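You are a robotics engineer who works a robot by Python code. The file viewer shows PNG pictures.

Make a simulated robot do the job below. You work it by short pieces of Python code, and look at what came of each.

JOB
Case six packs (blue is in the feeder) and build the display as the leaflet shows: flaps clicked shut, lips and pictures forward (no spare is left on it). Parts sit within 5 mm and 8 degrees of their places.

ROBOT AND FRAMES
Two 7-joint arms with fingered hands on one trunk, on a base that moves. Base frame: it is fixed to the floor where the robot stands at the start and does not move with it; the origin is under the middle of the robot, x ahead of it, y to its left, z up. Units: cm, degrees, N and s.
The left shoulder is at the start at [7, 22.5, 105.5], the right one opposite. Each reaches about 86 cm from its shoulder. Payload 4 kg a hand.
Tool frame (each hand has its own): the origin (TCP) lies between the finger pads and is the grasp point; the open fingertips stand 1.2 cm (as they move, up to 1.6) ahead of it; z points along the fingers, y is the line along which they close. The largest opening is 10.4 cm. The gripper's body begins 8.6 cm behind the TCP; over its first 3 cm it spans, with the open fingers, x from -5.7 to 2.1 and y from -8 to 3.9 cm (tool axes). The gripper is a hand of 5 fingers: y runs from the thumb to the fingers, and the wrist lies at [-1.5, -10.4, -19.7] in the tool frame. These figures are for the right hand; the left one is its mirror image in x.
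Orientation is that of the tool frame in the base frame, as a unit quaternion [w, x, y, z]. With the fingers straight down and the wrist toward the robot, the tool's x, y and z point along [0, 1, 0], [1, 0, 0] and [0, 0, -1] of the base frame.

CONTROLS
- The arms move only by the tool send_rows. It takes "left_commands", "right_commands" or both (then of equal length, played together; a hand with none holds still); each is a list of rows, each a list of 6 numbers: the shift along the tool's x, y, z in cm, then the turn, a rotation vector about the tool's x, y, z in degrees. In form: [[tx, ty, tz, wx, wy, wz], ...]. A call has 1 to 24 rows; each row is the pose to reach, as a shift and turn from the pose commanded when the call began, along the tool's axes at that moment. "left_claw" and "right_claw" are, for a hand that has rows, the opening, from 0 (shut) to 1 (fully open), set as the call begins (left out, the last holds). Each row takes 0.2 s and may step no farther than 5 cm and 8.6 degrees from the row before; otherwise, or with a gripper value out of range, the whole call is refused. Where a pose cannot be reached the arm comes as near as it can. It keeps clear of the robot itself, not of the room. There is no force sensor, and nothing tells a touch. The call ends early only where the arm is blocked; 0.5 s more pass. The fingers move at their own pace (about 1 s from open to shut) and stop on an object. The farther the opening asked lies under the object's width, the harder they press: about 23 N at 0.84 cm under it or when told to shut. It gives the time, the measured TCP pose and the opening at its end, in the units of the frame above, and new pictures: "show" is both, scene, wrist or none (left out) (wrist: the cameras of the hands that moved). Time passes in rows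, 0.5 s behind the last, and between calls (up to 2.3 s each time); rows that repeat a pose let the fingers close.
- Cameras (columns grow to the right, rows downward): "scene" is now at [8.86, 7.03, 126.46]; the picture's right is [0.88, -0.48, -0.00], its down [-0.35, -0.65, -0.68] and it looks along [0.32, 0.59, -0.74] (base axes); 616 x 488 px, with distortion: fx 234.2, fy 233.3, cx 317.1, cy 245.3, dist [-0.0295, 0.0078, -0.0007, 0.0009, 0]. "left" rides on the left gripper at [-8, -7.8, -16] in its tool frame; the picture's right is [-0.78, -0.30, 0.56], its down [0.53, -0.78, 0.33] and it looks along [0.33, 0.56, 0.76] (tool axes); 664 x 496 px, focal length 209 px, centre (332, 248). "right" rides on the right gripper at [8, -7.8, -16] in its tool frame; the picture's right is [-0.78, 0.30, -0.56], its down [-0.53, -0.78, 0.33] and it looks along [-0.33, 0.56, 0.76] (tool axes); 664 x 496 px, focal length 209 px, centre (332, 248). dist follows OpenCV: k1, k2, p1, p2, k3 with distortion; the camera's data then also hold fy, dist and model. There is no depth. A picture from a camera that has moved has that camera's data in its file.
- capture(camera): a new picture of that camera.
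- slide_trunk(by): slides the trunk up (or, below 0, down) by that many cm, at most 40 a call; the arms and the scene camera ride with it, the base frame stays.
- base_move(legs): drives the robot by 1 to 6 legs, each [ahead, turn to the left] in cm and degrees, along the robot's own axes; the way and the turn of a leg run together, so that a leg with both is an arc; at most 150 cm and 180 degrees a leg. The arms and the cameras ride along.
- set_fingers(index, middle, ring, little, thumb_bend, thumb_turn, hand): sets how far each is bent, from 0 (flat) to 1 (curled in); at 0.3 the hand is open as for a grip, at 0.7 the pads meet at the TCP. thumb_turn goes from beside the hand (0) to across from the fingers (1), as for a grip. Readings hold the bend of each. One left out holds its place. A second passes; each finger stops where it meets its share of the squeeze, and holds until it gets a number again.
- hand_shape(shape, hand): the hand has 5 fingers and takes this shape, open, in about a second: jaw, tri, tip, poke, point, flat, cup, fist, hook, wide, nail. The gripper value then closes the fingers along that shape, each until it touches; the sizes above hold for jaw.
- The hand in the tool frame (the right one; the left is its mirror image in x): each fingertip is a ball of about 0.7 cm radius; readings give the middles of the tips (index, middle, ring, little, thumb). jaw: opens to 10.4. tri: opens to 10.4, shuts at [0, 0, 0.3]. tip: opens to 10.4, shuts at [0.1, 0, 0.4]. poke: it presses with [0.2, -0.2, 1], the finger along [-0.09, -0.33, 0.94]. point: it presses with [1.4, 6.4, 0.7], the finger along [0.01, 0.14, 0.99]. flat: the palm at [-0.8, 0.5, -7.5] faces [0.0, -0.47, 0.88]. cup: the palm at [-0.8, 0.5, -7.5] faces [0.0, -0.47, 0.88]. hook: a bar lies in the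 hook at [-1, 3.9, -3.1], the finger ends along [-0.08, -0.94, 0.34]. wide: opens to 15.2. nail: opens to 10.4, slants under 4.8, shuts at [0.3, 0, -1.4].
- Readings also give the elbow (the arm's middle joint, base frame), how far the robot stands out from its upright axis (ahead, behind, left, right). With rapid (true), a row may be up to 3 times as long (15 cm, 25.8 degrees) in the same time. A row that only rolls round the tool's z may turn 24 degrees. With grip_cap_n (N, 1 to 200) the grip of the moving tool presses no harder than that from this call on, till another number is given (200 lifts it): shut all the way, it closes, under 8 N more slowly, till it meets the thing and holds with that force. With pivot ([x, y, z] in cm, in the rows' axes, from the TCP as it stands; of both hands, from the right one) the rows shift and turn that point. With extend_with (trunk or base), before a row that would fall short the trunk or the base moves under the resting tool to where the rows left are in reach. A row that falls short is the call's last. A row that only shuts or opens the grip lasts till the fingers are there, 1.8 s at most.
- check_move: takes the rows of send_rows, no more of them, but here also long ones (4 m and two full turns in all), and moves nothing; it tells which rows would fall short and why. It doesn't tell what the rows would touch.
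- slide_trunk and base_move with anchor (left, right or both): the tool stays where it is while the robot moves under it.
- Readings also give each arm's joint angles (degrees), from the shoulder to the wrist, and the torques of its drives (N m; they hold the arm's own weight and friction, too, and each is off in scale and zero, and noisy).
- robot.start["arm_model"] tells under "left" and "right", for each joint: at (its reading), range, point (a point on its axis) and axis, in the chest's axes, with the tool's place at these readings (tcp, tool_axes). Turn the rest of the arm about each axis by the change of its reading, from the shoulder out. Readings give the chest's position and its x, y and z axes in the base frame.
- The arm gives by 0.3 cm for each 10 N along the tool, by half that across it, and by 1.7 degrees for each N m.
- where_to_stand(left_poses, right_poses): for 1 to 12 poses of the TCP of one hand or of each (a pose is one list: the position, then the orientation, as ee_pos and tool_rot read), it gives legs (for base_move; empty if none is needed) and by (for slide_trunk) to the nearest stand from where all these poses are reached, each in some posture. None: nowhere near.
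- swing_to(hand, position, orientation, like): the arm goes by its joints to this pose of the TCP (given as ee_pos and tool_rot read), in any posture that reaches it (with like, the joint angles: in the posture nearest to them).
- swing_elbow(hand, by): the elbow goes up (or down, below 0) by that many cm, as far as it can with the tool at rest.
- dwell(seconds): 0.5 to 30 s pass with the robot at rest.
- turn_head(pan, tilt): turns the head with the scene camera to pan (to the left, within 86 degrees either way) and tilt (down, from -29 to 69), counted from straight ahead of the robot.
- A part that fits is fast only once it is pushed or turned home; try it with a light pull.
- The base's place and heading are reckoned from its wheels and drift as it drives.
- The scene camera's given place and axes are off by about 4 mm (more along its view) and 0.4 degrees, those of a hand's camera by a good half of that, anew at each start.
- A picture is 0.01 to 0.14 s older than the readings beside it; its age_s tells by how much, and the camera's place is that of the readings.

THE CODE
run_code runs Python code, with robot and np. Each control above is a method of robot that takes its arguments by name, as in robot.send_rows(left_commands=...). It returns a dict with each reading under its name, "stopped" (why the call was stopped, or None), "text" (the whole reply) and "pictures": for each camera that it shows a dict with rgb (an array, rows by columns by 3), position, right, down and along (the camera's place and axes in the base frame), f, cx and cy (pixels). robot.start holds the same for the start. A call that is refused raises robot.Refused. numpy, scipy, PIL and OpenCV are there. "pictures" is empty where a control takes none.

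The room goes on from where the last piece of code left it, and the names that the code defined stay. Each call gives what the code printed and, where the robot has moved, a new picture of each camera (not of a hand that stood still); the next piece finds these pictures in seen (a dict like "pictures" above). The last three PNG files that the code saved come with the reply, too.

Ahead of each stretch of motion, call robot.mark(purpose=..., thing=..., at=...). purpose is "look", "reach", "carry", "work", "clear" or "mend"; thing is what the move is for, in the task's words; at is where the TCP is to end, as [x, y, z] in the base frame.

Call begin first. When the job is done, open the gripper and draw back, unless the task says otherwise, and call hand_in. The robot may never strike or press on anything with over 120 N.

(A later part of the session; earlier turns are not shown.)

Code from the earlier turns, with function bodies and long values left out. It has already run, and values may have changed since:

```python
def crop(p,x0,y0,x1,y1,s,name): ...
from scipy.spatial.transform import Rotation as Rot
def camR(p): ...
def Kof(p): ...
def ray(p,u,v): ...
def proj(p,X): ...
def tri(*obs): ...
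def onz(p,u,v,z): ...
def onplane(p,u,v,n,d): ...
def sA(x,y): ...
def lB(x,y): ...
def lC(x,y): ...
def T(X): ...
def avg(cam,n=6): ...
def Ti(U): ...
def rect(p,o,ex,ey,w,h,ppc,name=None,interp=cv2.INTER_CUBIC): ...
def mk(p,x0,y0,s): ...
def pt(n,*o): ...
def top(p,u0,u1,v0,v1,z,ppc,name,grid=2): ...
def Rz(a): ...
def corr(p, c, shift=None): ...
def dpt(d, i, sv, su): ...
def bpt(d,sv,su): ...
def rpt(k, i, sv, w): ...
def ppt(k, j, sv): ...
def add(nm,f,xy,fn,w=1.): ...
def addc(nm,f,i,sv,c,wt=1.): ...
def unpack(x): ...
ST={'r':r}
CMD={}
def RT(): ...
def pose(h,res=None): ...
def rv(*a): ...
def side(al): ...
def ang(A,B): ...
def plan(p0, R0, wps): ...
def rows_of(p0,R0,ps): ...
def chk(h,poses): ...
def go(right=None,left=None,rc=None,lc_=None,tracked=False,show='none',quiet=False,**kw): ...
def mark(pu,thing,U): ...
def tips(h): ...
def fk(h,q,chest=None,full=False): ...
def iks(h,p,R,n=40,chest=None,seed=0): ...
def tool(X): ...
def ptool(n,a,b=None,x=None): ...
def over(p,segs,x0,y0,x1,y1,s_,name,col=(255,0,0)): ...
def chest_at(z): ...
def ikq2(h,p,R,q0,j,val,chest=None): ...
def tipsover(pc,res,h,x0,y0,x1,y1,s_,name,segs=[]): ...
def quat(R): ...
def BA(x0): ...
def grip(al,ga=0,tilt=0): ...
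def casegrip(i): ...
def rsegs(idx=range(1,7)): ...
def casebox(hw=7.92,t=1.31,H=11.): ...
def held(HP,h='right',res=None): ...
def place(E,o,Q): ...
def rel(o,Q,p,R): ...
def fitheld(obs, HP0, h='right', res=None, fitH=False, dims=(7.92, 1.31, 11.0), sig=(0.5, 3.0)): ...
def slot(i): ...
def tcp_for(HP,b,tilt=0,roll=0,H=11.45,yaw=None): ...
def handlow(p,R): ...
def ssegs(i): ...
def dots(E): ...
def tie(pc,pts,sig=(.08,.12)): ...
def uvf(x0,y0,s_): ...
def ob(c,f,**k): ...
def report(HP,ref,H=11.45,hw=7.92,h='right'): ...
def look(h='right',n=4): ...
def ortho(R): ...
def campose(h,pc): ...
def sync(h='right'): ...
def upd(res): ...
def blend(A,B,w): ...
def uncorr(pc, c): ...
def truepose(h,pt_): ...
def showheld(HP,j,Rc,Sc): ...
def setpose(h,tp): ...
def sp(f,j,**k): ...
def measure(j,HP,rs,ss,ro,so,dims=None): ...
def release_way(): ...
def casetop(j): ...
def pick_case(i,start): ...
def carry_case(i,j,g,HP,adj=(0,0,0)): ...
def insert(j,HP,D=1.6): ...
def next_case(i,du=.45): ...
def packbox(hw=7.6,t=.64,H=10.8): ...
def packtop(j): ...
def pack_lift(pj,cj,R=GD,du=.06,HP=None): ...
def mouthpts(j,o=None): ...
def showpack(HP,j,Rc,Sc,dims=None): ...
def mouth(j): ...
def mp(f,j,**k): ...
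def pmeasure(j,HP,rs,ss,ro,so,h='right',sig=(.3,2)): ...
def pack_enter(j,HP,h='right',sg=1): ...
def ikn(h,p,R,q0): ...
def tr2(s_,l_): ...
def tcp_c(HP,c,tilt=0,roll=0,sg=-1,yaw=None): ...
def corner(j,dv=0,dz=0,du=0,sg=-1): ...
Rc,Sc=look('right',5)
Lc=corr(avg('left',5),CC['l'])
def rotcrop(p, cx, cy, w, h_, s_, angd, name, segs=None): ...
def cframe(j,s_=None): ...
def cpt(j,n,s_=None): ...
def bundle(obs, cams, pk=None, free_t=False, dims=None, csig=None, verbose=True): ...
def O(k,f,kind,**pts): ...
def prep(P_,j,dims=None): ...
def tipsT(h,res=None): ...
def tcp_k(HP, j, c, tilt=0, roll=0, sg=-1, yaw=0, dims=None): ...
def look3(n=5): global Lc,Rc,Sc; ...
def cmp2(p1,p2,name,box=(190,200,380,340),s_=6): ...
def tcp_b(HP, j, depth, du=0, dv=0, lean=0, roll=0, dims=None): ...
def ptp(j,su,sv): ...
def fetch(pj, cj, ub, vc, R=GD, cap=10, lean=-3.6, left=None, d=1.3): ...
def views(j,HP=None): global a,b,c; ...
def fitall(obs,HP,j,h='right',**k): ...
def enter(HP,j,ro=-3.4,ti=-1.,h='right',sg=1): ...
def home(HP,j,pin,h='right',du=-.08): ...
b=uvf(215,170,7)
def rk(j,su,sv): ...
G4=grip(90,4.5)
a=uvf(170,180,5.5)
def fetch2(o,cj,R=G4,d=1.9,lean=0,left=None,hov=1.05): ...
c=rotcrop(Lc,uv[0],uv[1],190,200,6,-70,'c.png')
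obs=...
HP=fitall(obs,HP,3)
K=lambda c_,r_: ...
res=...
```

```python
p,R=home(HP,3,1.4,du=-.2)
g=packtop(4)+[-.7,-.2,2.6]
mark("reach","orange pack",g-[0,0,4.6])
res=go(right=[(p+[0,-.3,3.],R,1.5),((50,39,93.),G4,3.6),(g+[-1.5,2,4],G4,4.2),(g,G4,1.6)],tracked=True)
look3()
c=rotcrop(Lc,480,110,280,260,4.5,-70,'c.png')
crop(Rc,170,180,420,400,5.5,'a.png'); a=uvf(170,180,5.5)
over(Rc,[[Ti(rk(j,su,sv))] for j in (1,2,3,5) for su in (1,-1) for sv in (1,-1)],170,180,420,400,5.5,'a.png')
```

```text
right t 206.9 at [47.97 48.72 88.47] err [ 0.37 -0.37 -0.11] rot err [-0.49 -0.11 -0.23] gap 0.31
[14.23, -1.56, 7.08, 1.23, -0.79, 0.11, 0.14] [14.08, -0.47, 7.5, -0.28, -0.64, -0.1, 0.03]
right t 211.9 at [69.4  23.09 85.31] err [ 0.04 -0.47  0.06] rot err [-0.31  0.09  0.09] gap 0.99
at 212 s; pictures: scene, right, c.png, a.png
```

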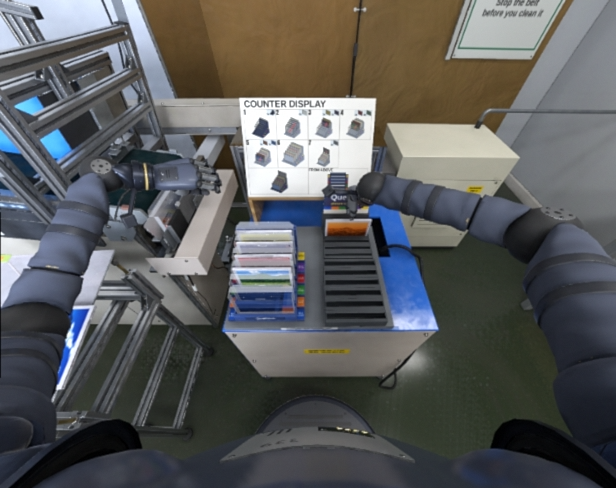

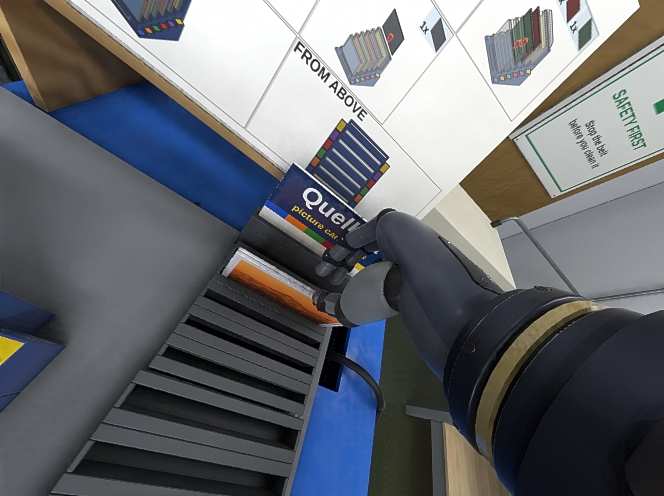

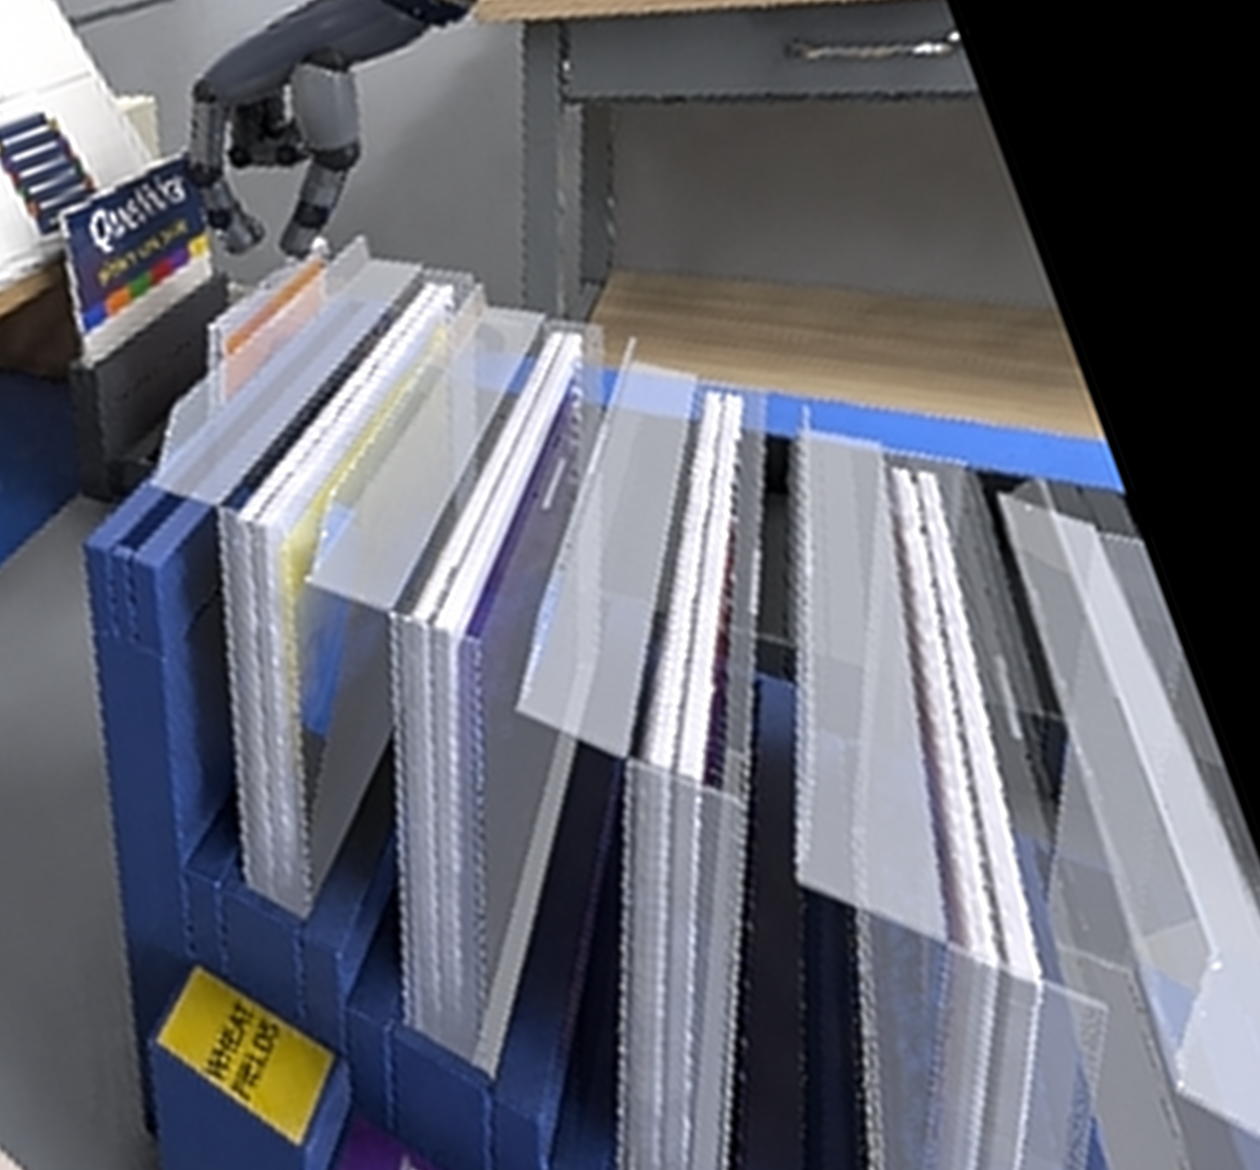

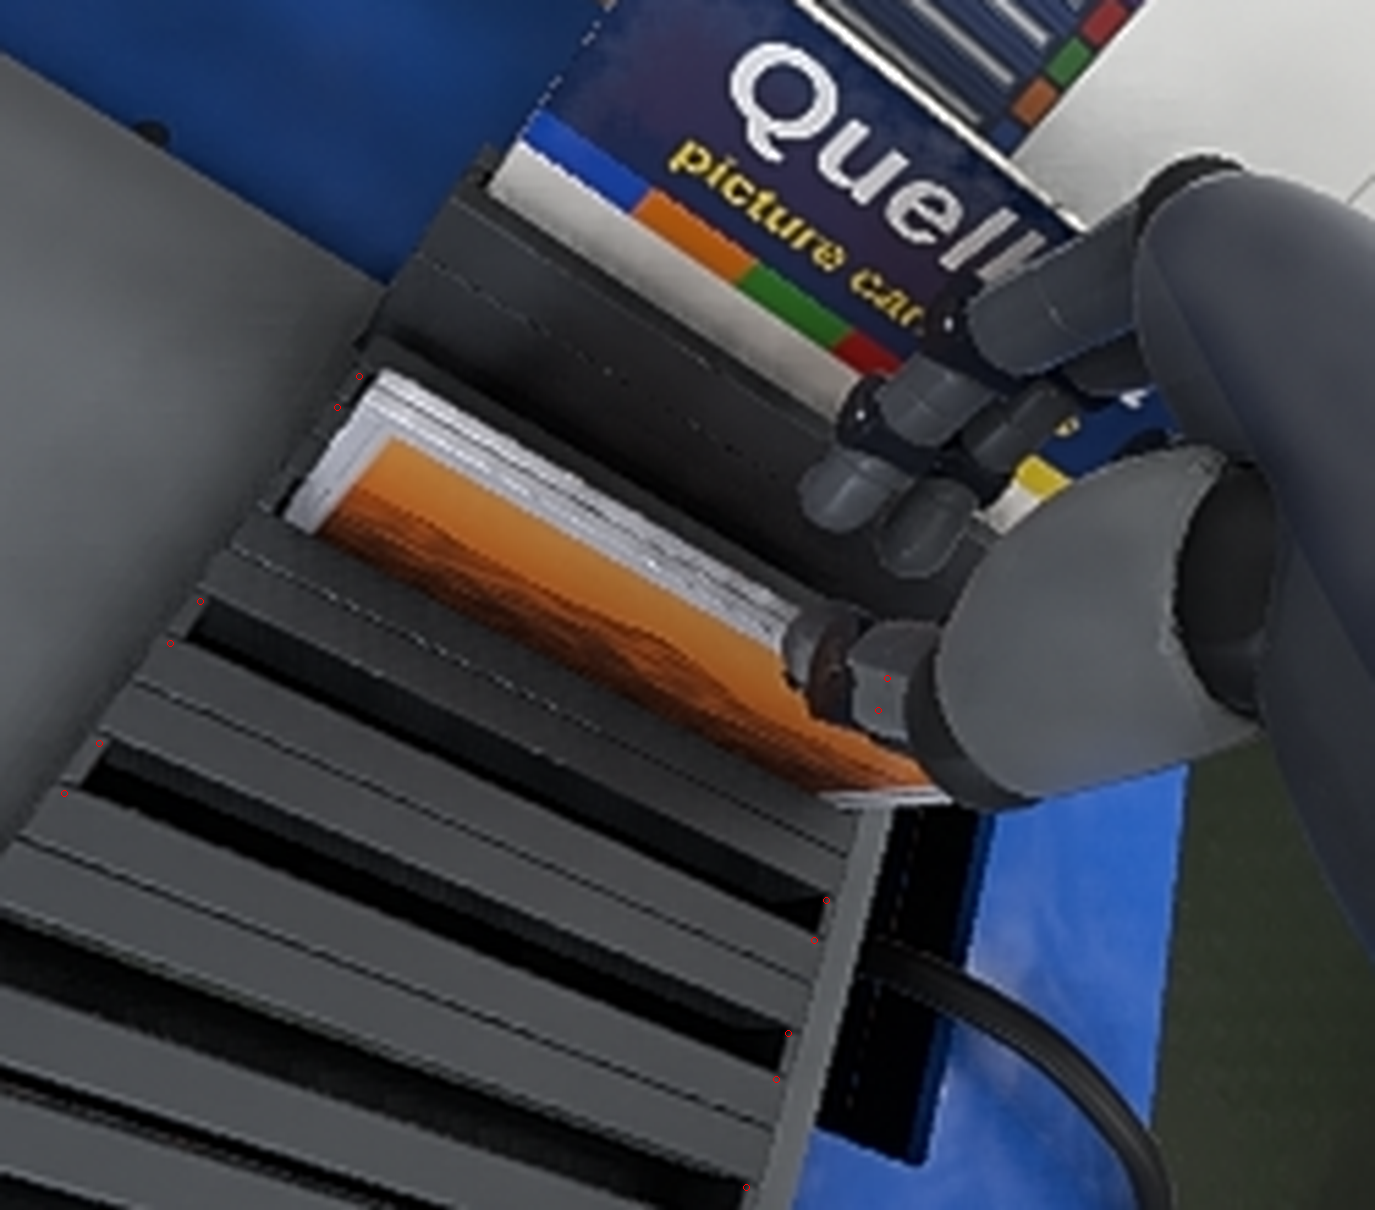

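```python
pts=[(Ti(rk(3,-1,1)),a(183,642)),(Ti(rk(3,1,1)),a(212,600)),(Ti(rk(3,1,-1)),a(828,900)),(Ti(rk(3,-1,-1)),a(818,942)),(Ti(rk(2,-1,1)),a(78,790)),(Ti(rk(2,1,1)),a(112,745)),(Ti(rk(2,1,-1)),a(790,1033)),(Ti(rk(2,-1,-1)),a(779,1078))]
Rt=tie(Rc,pts,(.2,.2)); tp=truepose('right',Rt); print(tp[0]-CMD['right'][0],np.degrees(Rot.from_matrix(tp[1]@CMD['right'][1].T).as_rotvec()))
for xy in [(365,398),(385,368)]: print(T(onz(Rt,*a(*xy),82.63)))
```

```text
tie [-0.06 -0.06 -0.22  0.07 -0.08 -0.17] res [-0.23  0.27 -0.15  0.34  0.17  0.05 -0.03 -0.36 -0.12  0.21  0.02 -0.55  0.35 -0.06  0.04  0.02]
[ 0.1  -0.21  0.26] [-0.2   0.09  0.07]
[69.12 31.41 82.63]
[69.76 31.43 82.63]
at 212 s; pictures: none, as the robot has not moved
```

```python
setpose('right',tp); pl,Rl=CMD['left']
HP=fetch2((69.42,23.79,82.63),2,R=grip(90,8),d=1.8,lean=-3.7,left=[(pl,Rl,1)]*8+[(pl+[-5.5,0,-.5],Rl,.7)],hov=1.15); print(T(ST['r']['left_elbow'])); views(2)
```

```text
right t 220.9 at [43.92 48.53 95.88] err [ 0.09 -0.38 -0.29] rot err [-0.01 -0.18  0.01] gap 0.18
left t 220.9 at [60.33 63.63 96.84] err [-0.    0.06 -0.02] rot err [-0.02  0.28  0.2 ] gap 2.13
[91.8, -6.5, -94.6, 103.3, 50.8, -101.1, 105.8] 0.18 [[0.96, 0.75, 0.41], [-0.78, 0.79, 0.39], [-2.67, -0.48, -6.52], [-3.75, -0.45, -7.09], [-0.01, -0.97, 0.31]]
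[20.6  83.74 99.51]
at 221 s; pictures: scene, right, left, c.png, a.png, b.png
```

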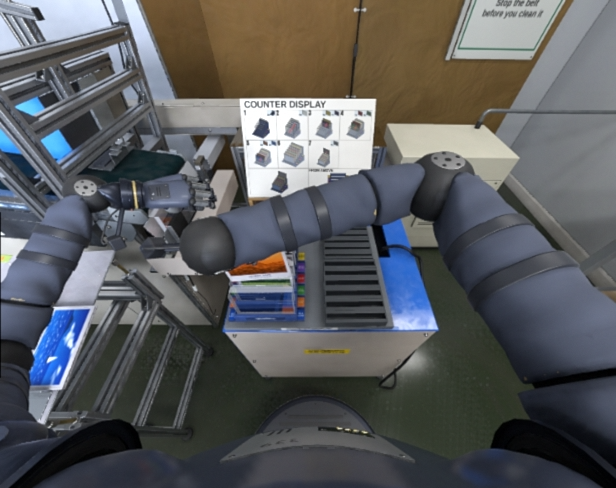

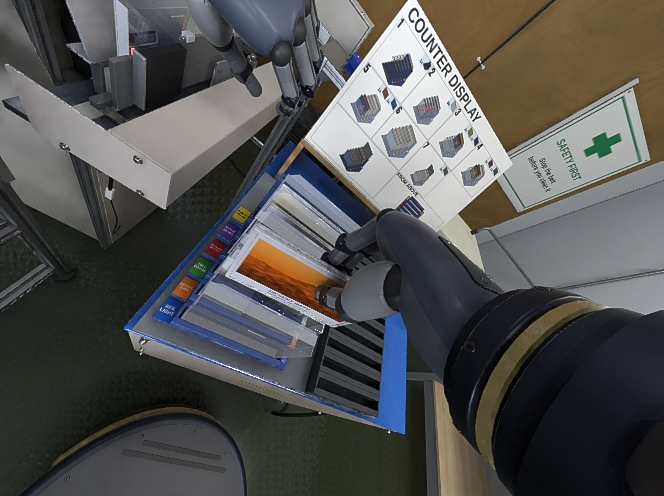

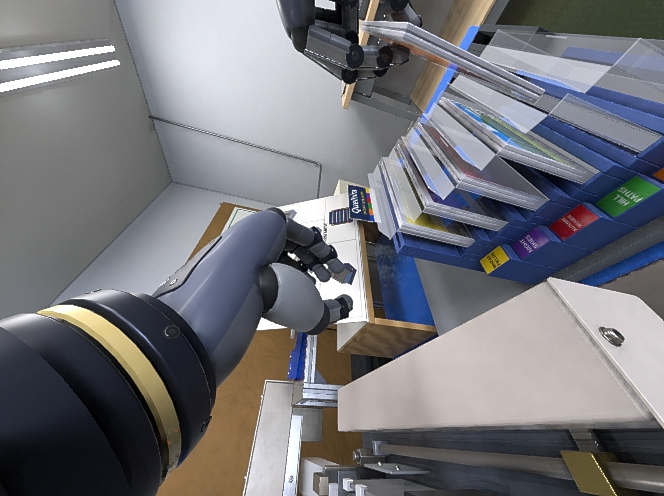

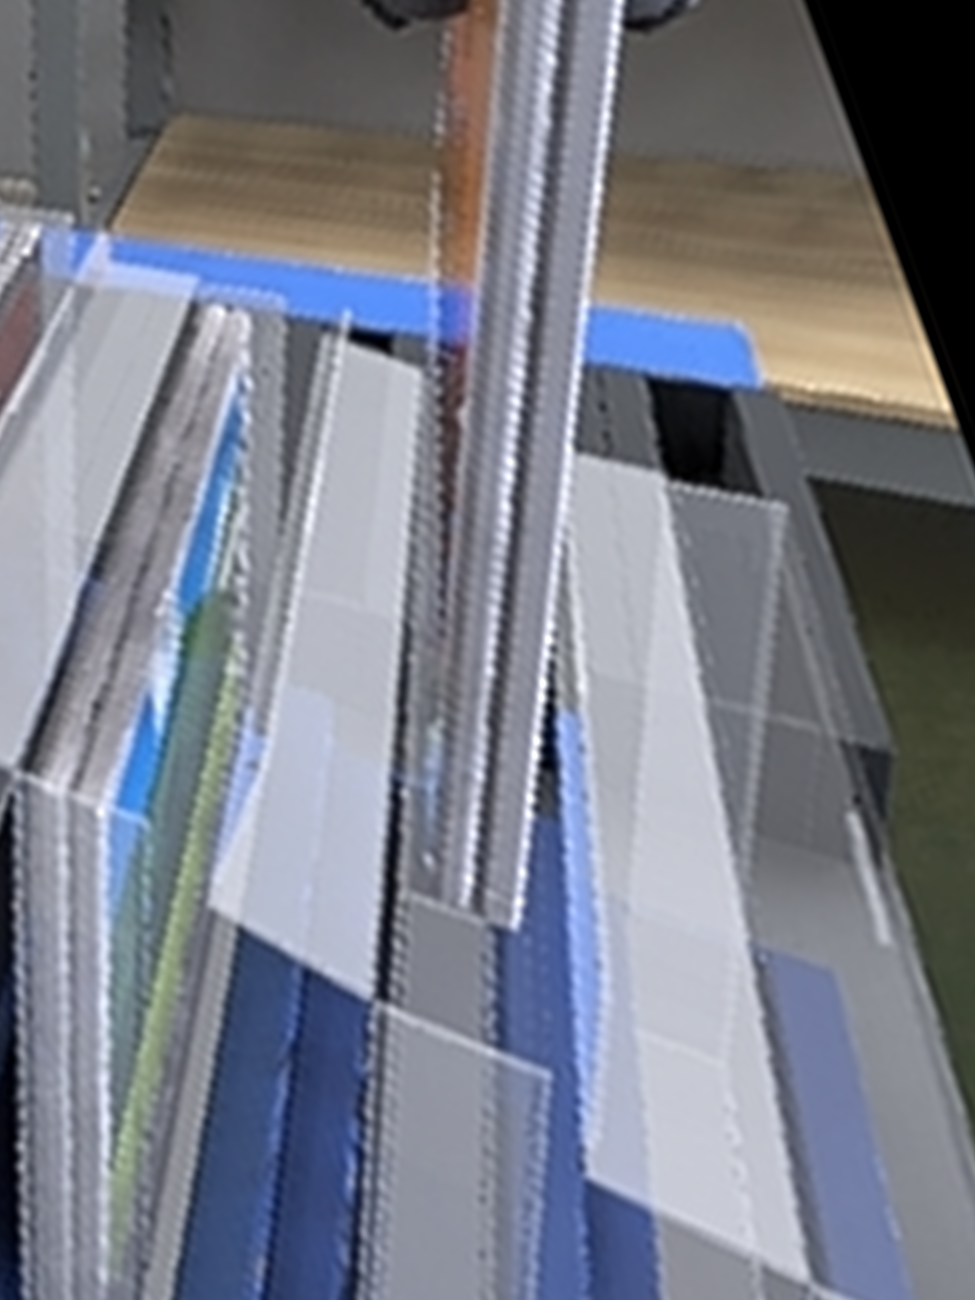

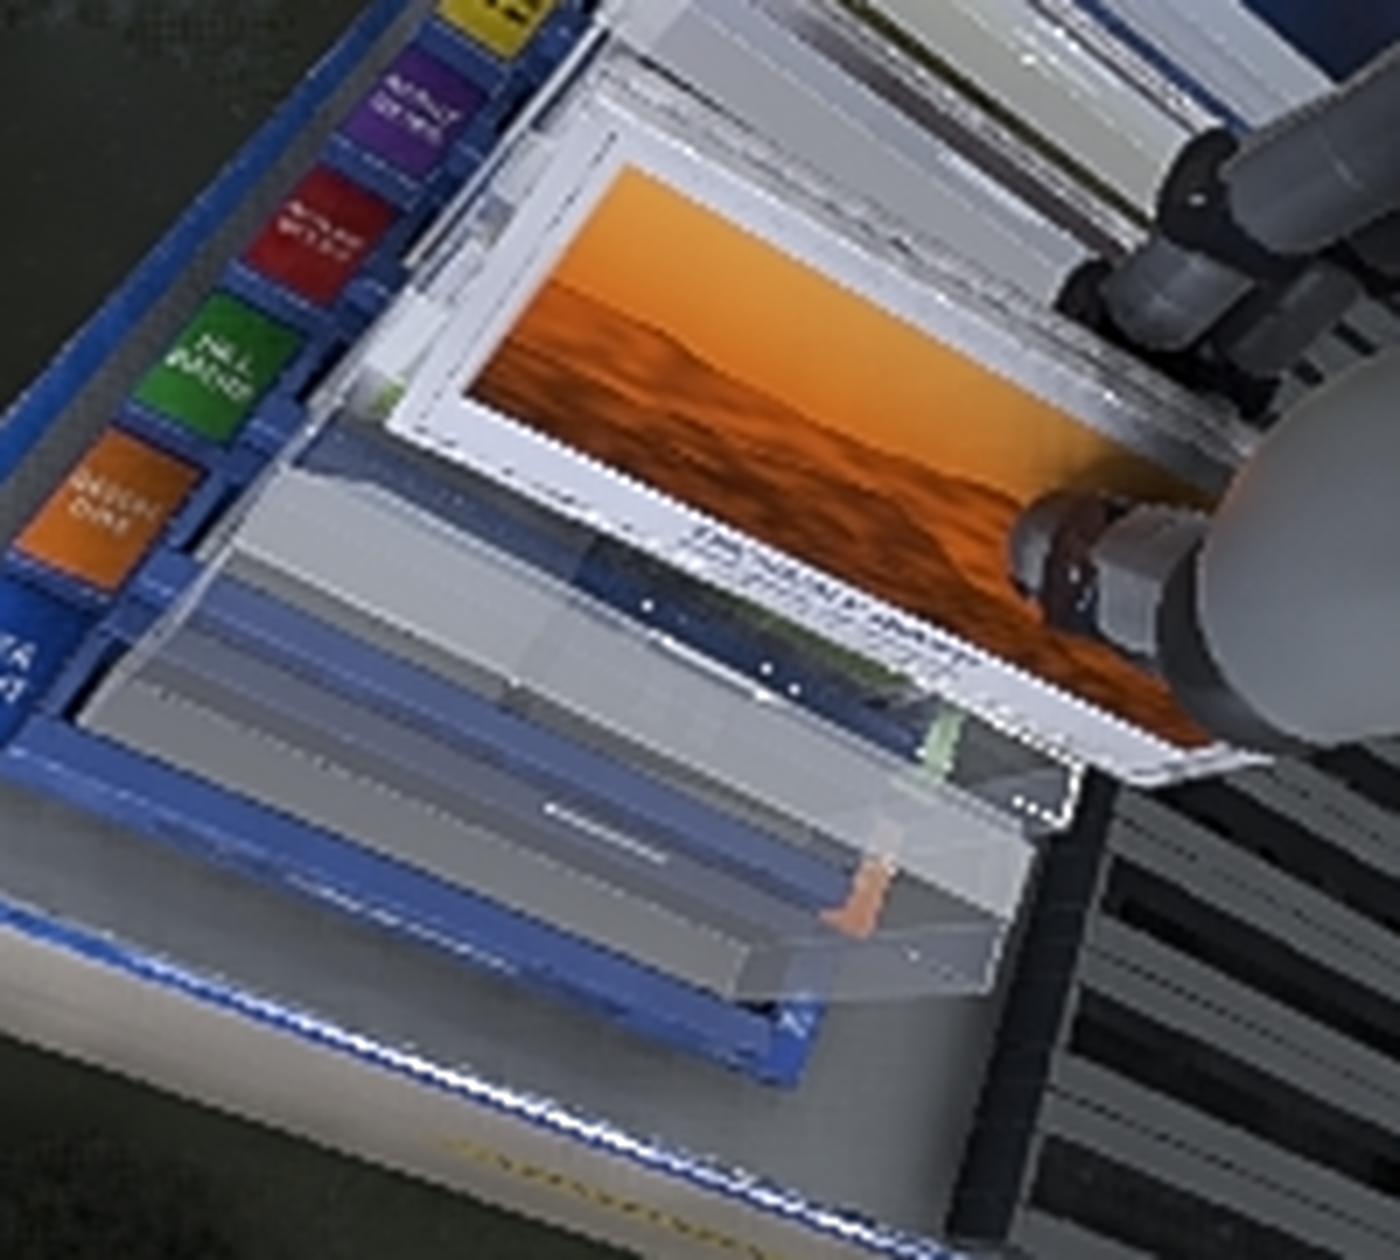

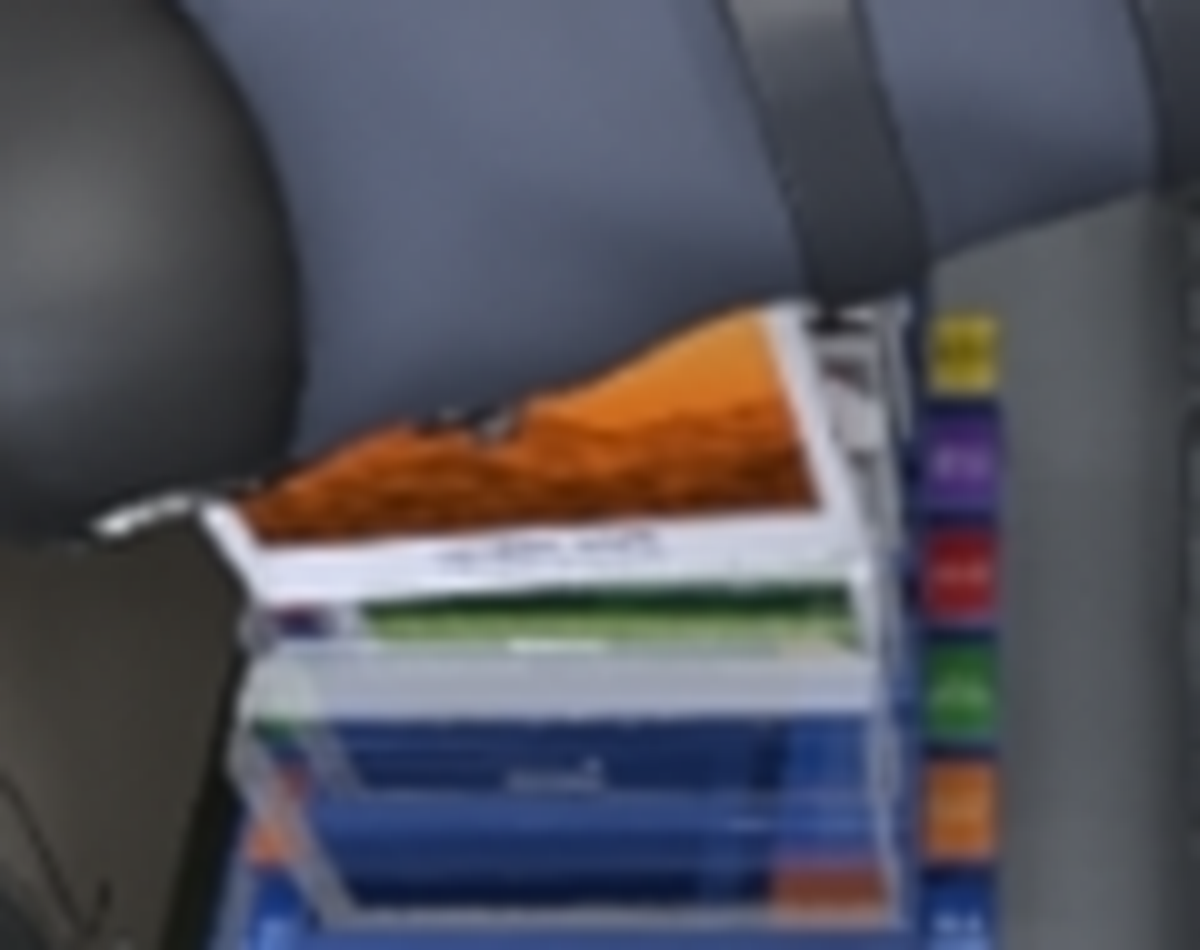

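```python
obs=O('l',c,2,LH=(372,1003),LF=(550,1078),LP=(210,905),RP=(322,335),RH=(420,368))+O('l',c,3,LH=(17,768),LF=(148,820),RH=(197,283),RF=(288,300))+O('l',c,1,LP=(585,1178),LH=(808,1285),RH=(667,483),RF=(785,505))+O('l',c,'P',BLF=(517,930),BLR=(420,893))
obs+=O('r',a,2,RF=(1065,822),RH=(1082,768))+O('r',a,1,LP=(288,465),LH=(228,543),RP=(1035,850),RH=(1010,920),RF=(990,992))+O('r',a,'P',TLF=(590,97),BLF=(385,425),BRF=(1135,785))
obs+=O('s',b,'P',BLF=(255,603),BRF=(862,570))+O('s',b,1,LH=(238,720),RH=(872,715))
HP=fitall(obs,HP,2); print(HP)
```

```text
rms 0.99 bad [('l', 2, 'LP', [1.5, 2.5]), ('l', 2, 'RP', [2.3, 1.6]), ('l', 1, 'LP', [-2.0, 0.0]), ('l', 'P', 'BLR', [1.9, -1.3]), ('r', 2, 'RF', [0.2, 2.3]), ('r', 'P', 'BLF', [-1.8, -1.6])]
{'r': [-0.05, -0.04, -0.3, 0.03, -0.12, 0.11], 'l': [0.11, 0.21, -0.13, 0.12, 0.09, -0.21], 's': [-0.0, 0.01, -0.0, -0.03, -0.01, 0.0]}
{1: [-0.0, -0.09, 0.46, 0.14], 2: [0.02, -0.06, -1.21, 0.11], 3: [-0.0, -0.09, -1.21, 0.04]} dims [ 7.63  0.63 11.1 ]
in case frame: rot [-3.46  0.1   1.42] BL [-0.   -0.41  1.  ] BR [ 0.38 -0.38  1.92]
true-cmd [-0.05  0.09 -0.17] [ 0.32 -0.12  0.02]
pinch in pack [-0.22 -0.29 -2.23]
(array([ 0.33,  0.39, -1.85]), array([[ 0.03,  1.  ,  0.01],
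       [ 1.  , -0.03,  0.08],
       [ 0.08,  0.01, -1.  ]]))
at 221 s; pictures: none, as the robot has not moved
```

```python
enter(HP,2,ro=-3.5,ti=0); views(2)
```

```text
right t 223.4 at [43.85 49.23 92.73] err [ 0.22 -0.17 -0.28] rot err [-0.49  0.19  0.02] gap 0.18
0.18 [[0.96, 0.75, 0.41], [-0.89, 0.8, 0.43], [-2.67, -0.48, -6.52], [-3.75, -0.45, -7.09], [-0.01, -0.97, 0.31]]
at 223 s; pictures: scene, right, c.png, a.png, b.png
```

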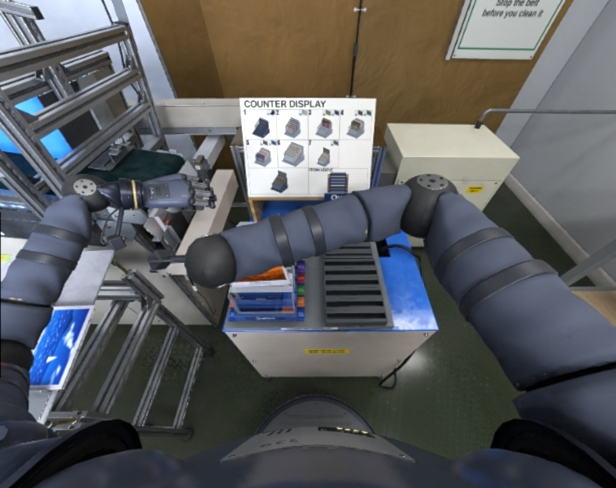

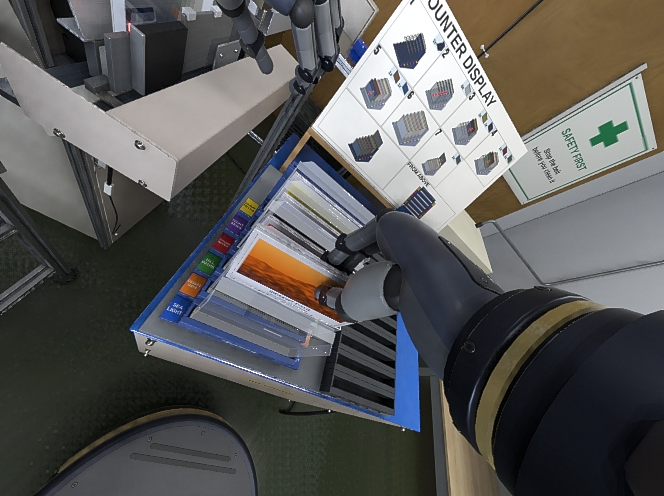

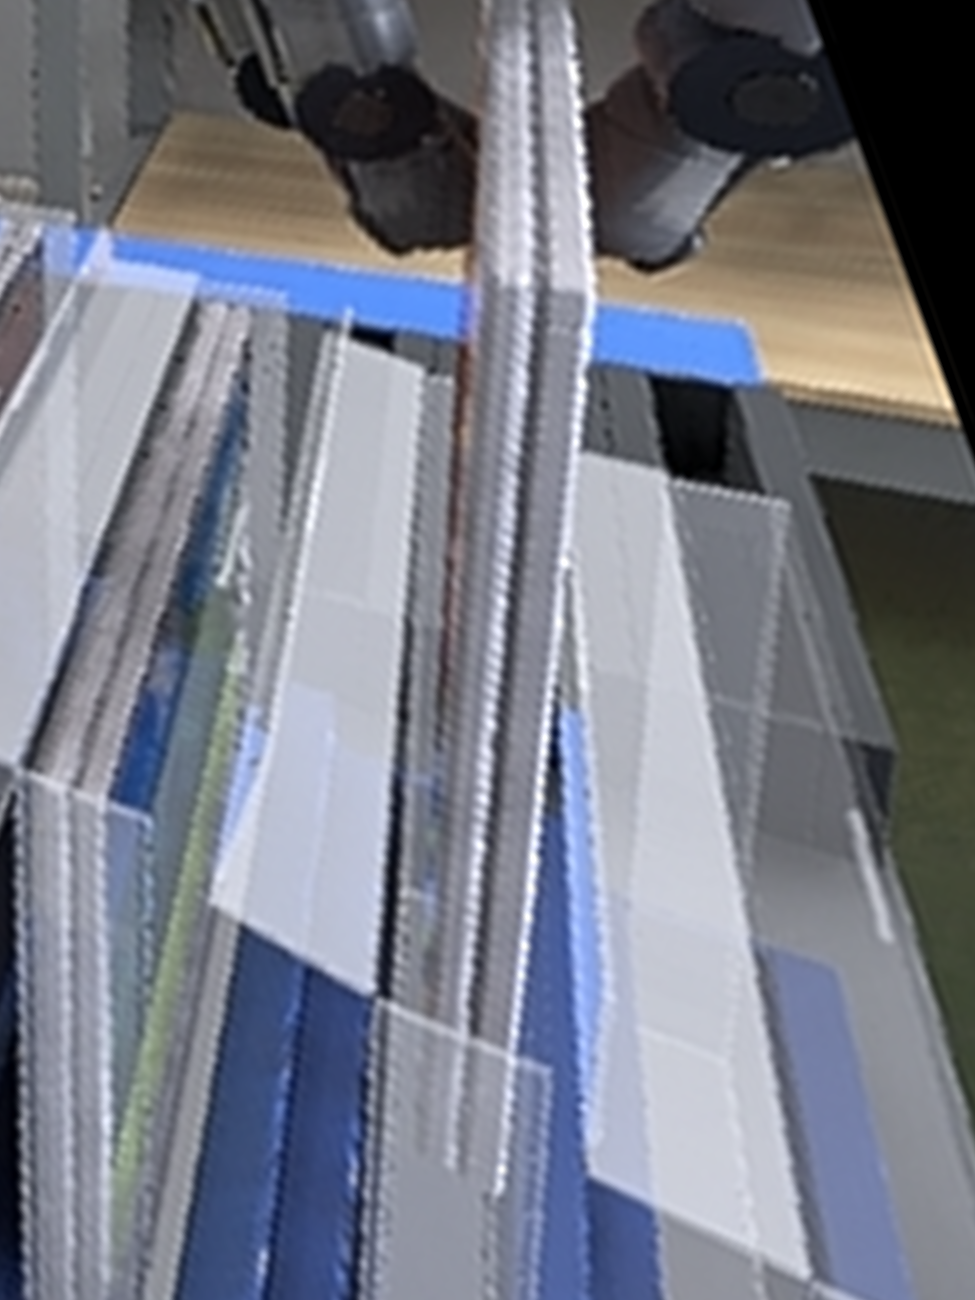

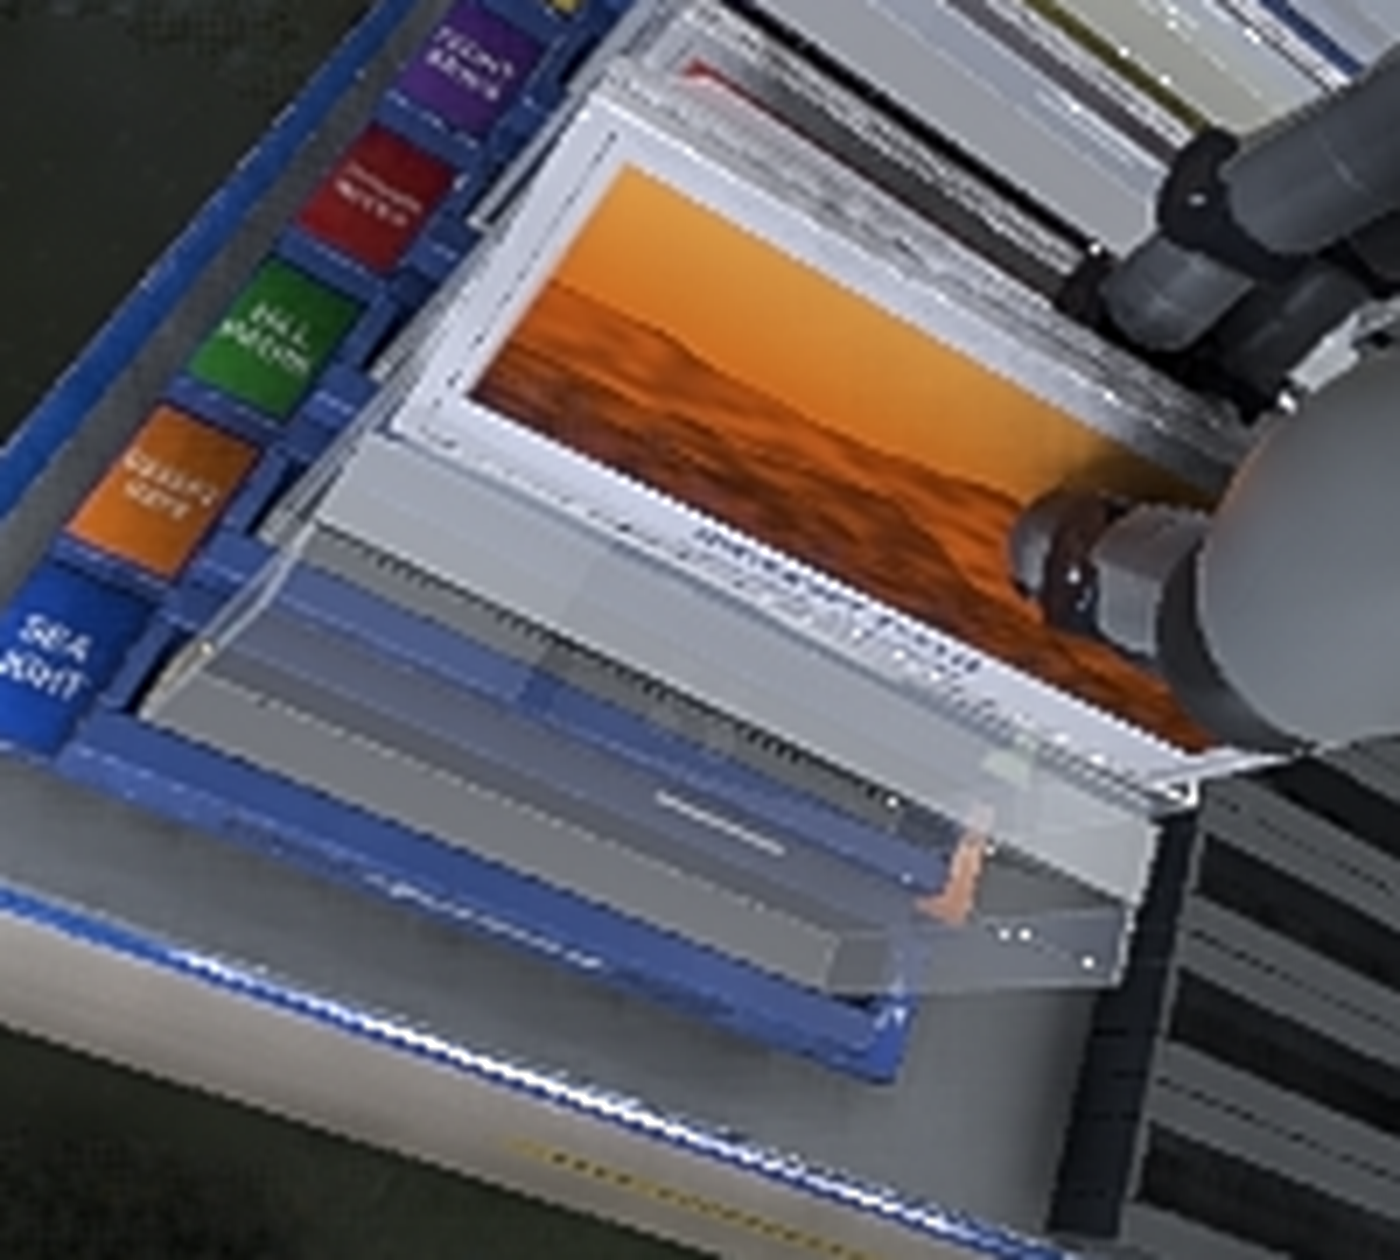

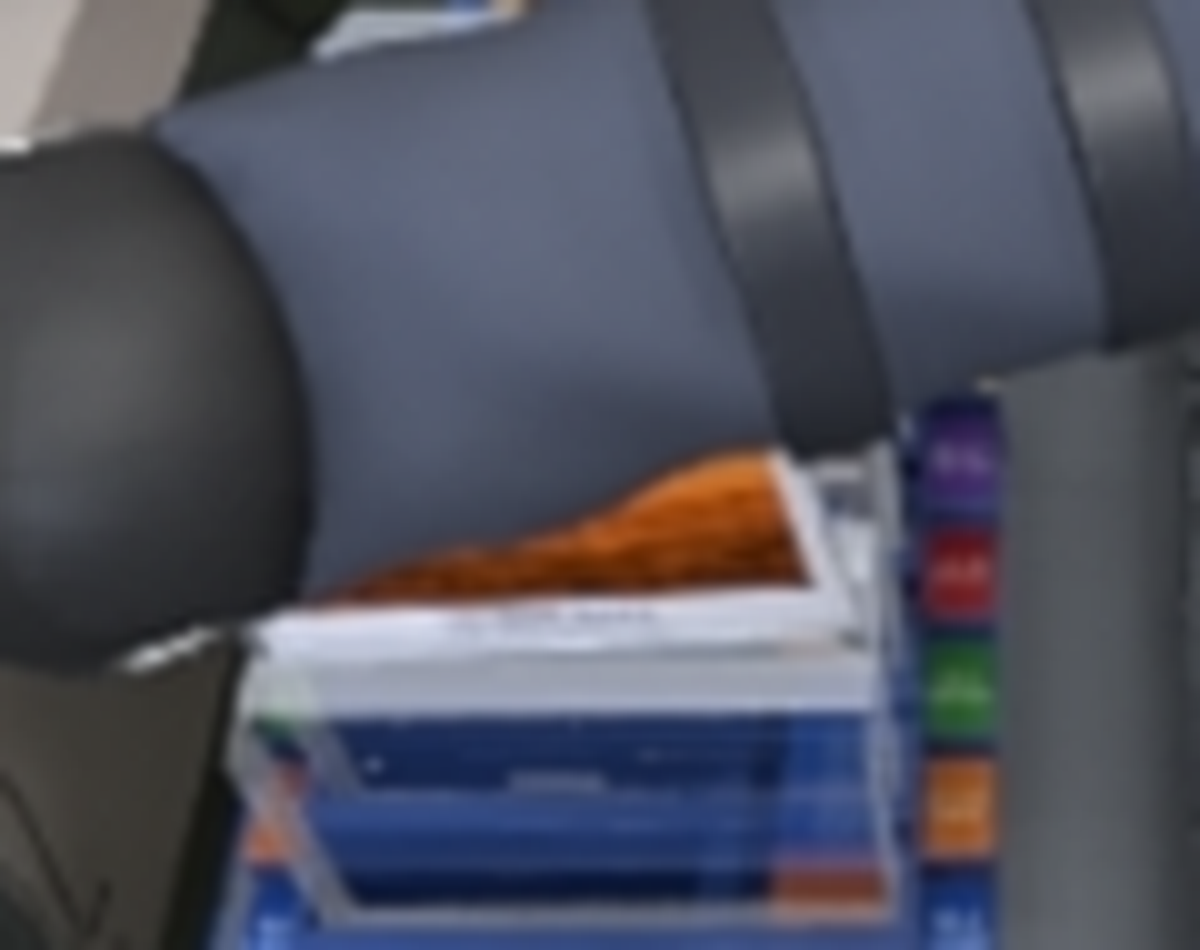

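```python
p,R=home(HP,2,2.15,du=-.12)
look3()
c=rotcrop(Lc,490,100,260,260,4.5,-70,'c.png')
crop(Sc,0,230,150,450,6,'b.png')
Rb=rv(0,-14,0)@np.array([[1,0,0],[0,0,-1],[0,1,0.]]).T; pb=np.array([27.5,82.5,89.5]); print(Rb)
for h in ('right','left'):
    sols=iks(h,pb,Rb,n=30); print(h,len(sols),ST['r'][h+'_joint angles'])
    for q in sols[:8]: print(q.round(0),fk(h,q,full=True)[2][3].round(0))
```

```text
right t 225.2 at [44.08 48.59 87.44] err [ 0.19 -0.21 -0.  ] rot err [-0.29 -0.04  0.1 ] gap 0.19
[13.05, -1.48, 6.93, 1.55, -0.88, 0.11, 0.13] [13.18, -0.32, 7.29, 0.32, -0.87, -0.02, 0.13]
[[ 0.97  0.24  0.  ]
 [ 0.    0.    1.  ]
 [ 0.24 -0.97  0.  ]]
right 0 [73.3, -3.7, -94.9, 102.0, 32.4, -100.5, 103.5]
left 11 [31.3, 51.9, -15.2, 90.9, 106.2, -63.4, -90.6]
[ -12.  -15.   20.  141.  -51.  -84. -122.] [ 3. 50. 85.]
[-16.  -4.  14. 141. 133.  93.  66.] [ 0. 56. 84.]
[  86.   74. -131.  141.   31. -115.   -7.] [ 18.  89. 114.]
[ -20.   26.    2.  141.  -32. -114.  -89.] [-0. 72. 88.]
[ -20.   24.    2.  141.  -34. -113.  -91.] [-1. 72. 87.]
[  86.   74. -130.  141.   31. -115.   -7.] [ 18.  89. 114.]
[  87.   74. -132.  141.   31. -115.   -6.] [ 19.  89. 115.]
[ -20.   28.    1.  141.  -31. -115.  -87.] [-0. 73. 88.]
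at 227 s; pictures: scene, right, c.png, b.png
```

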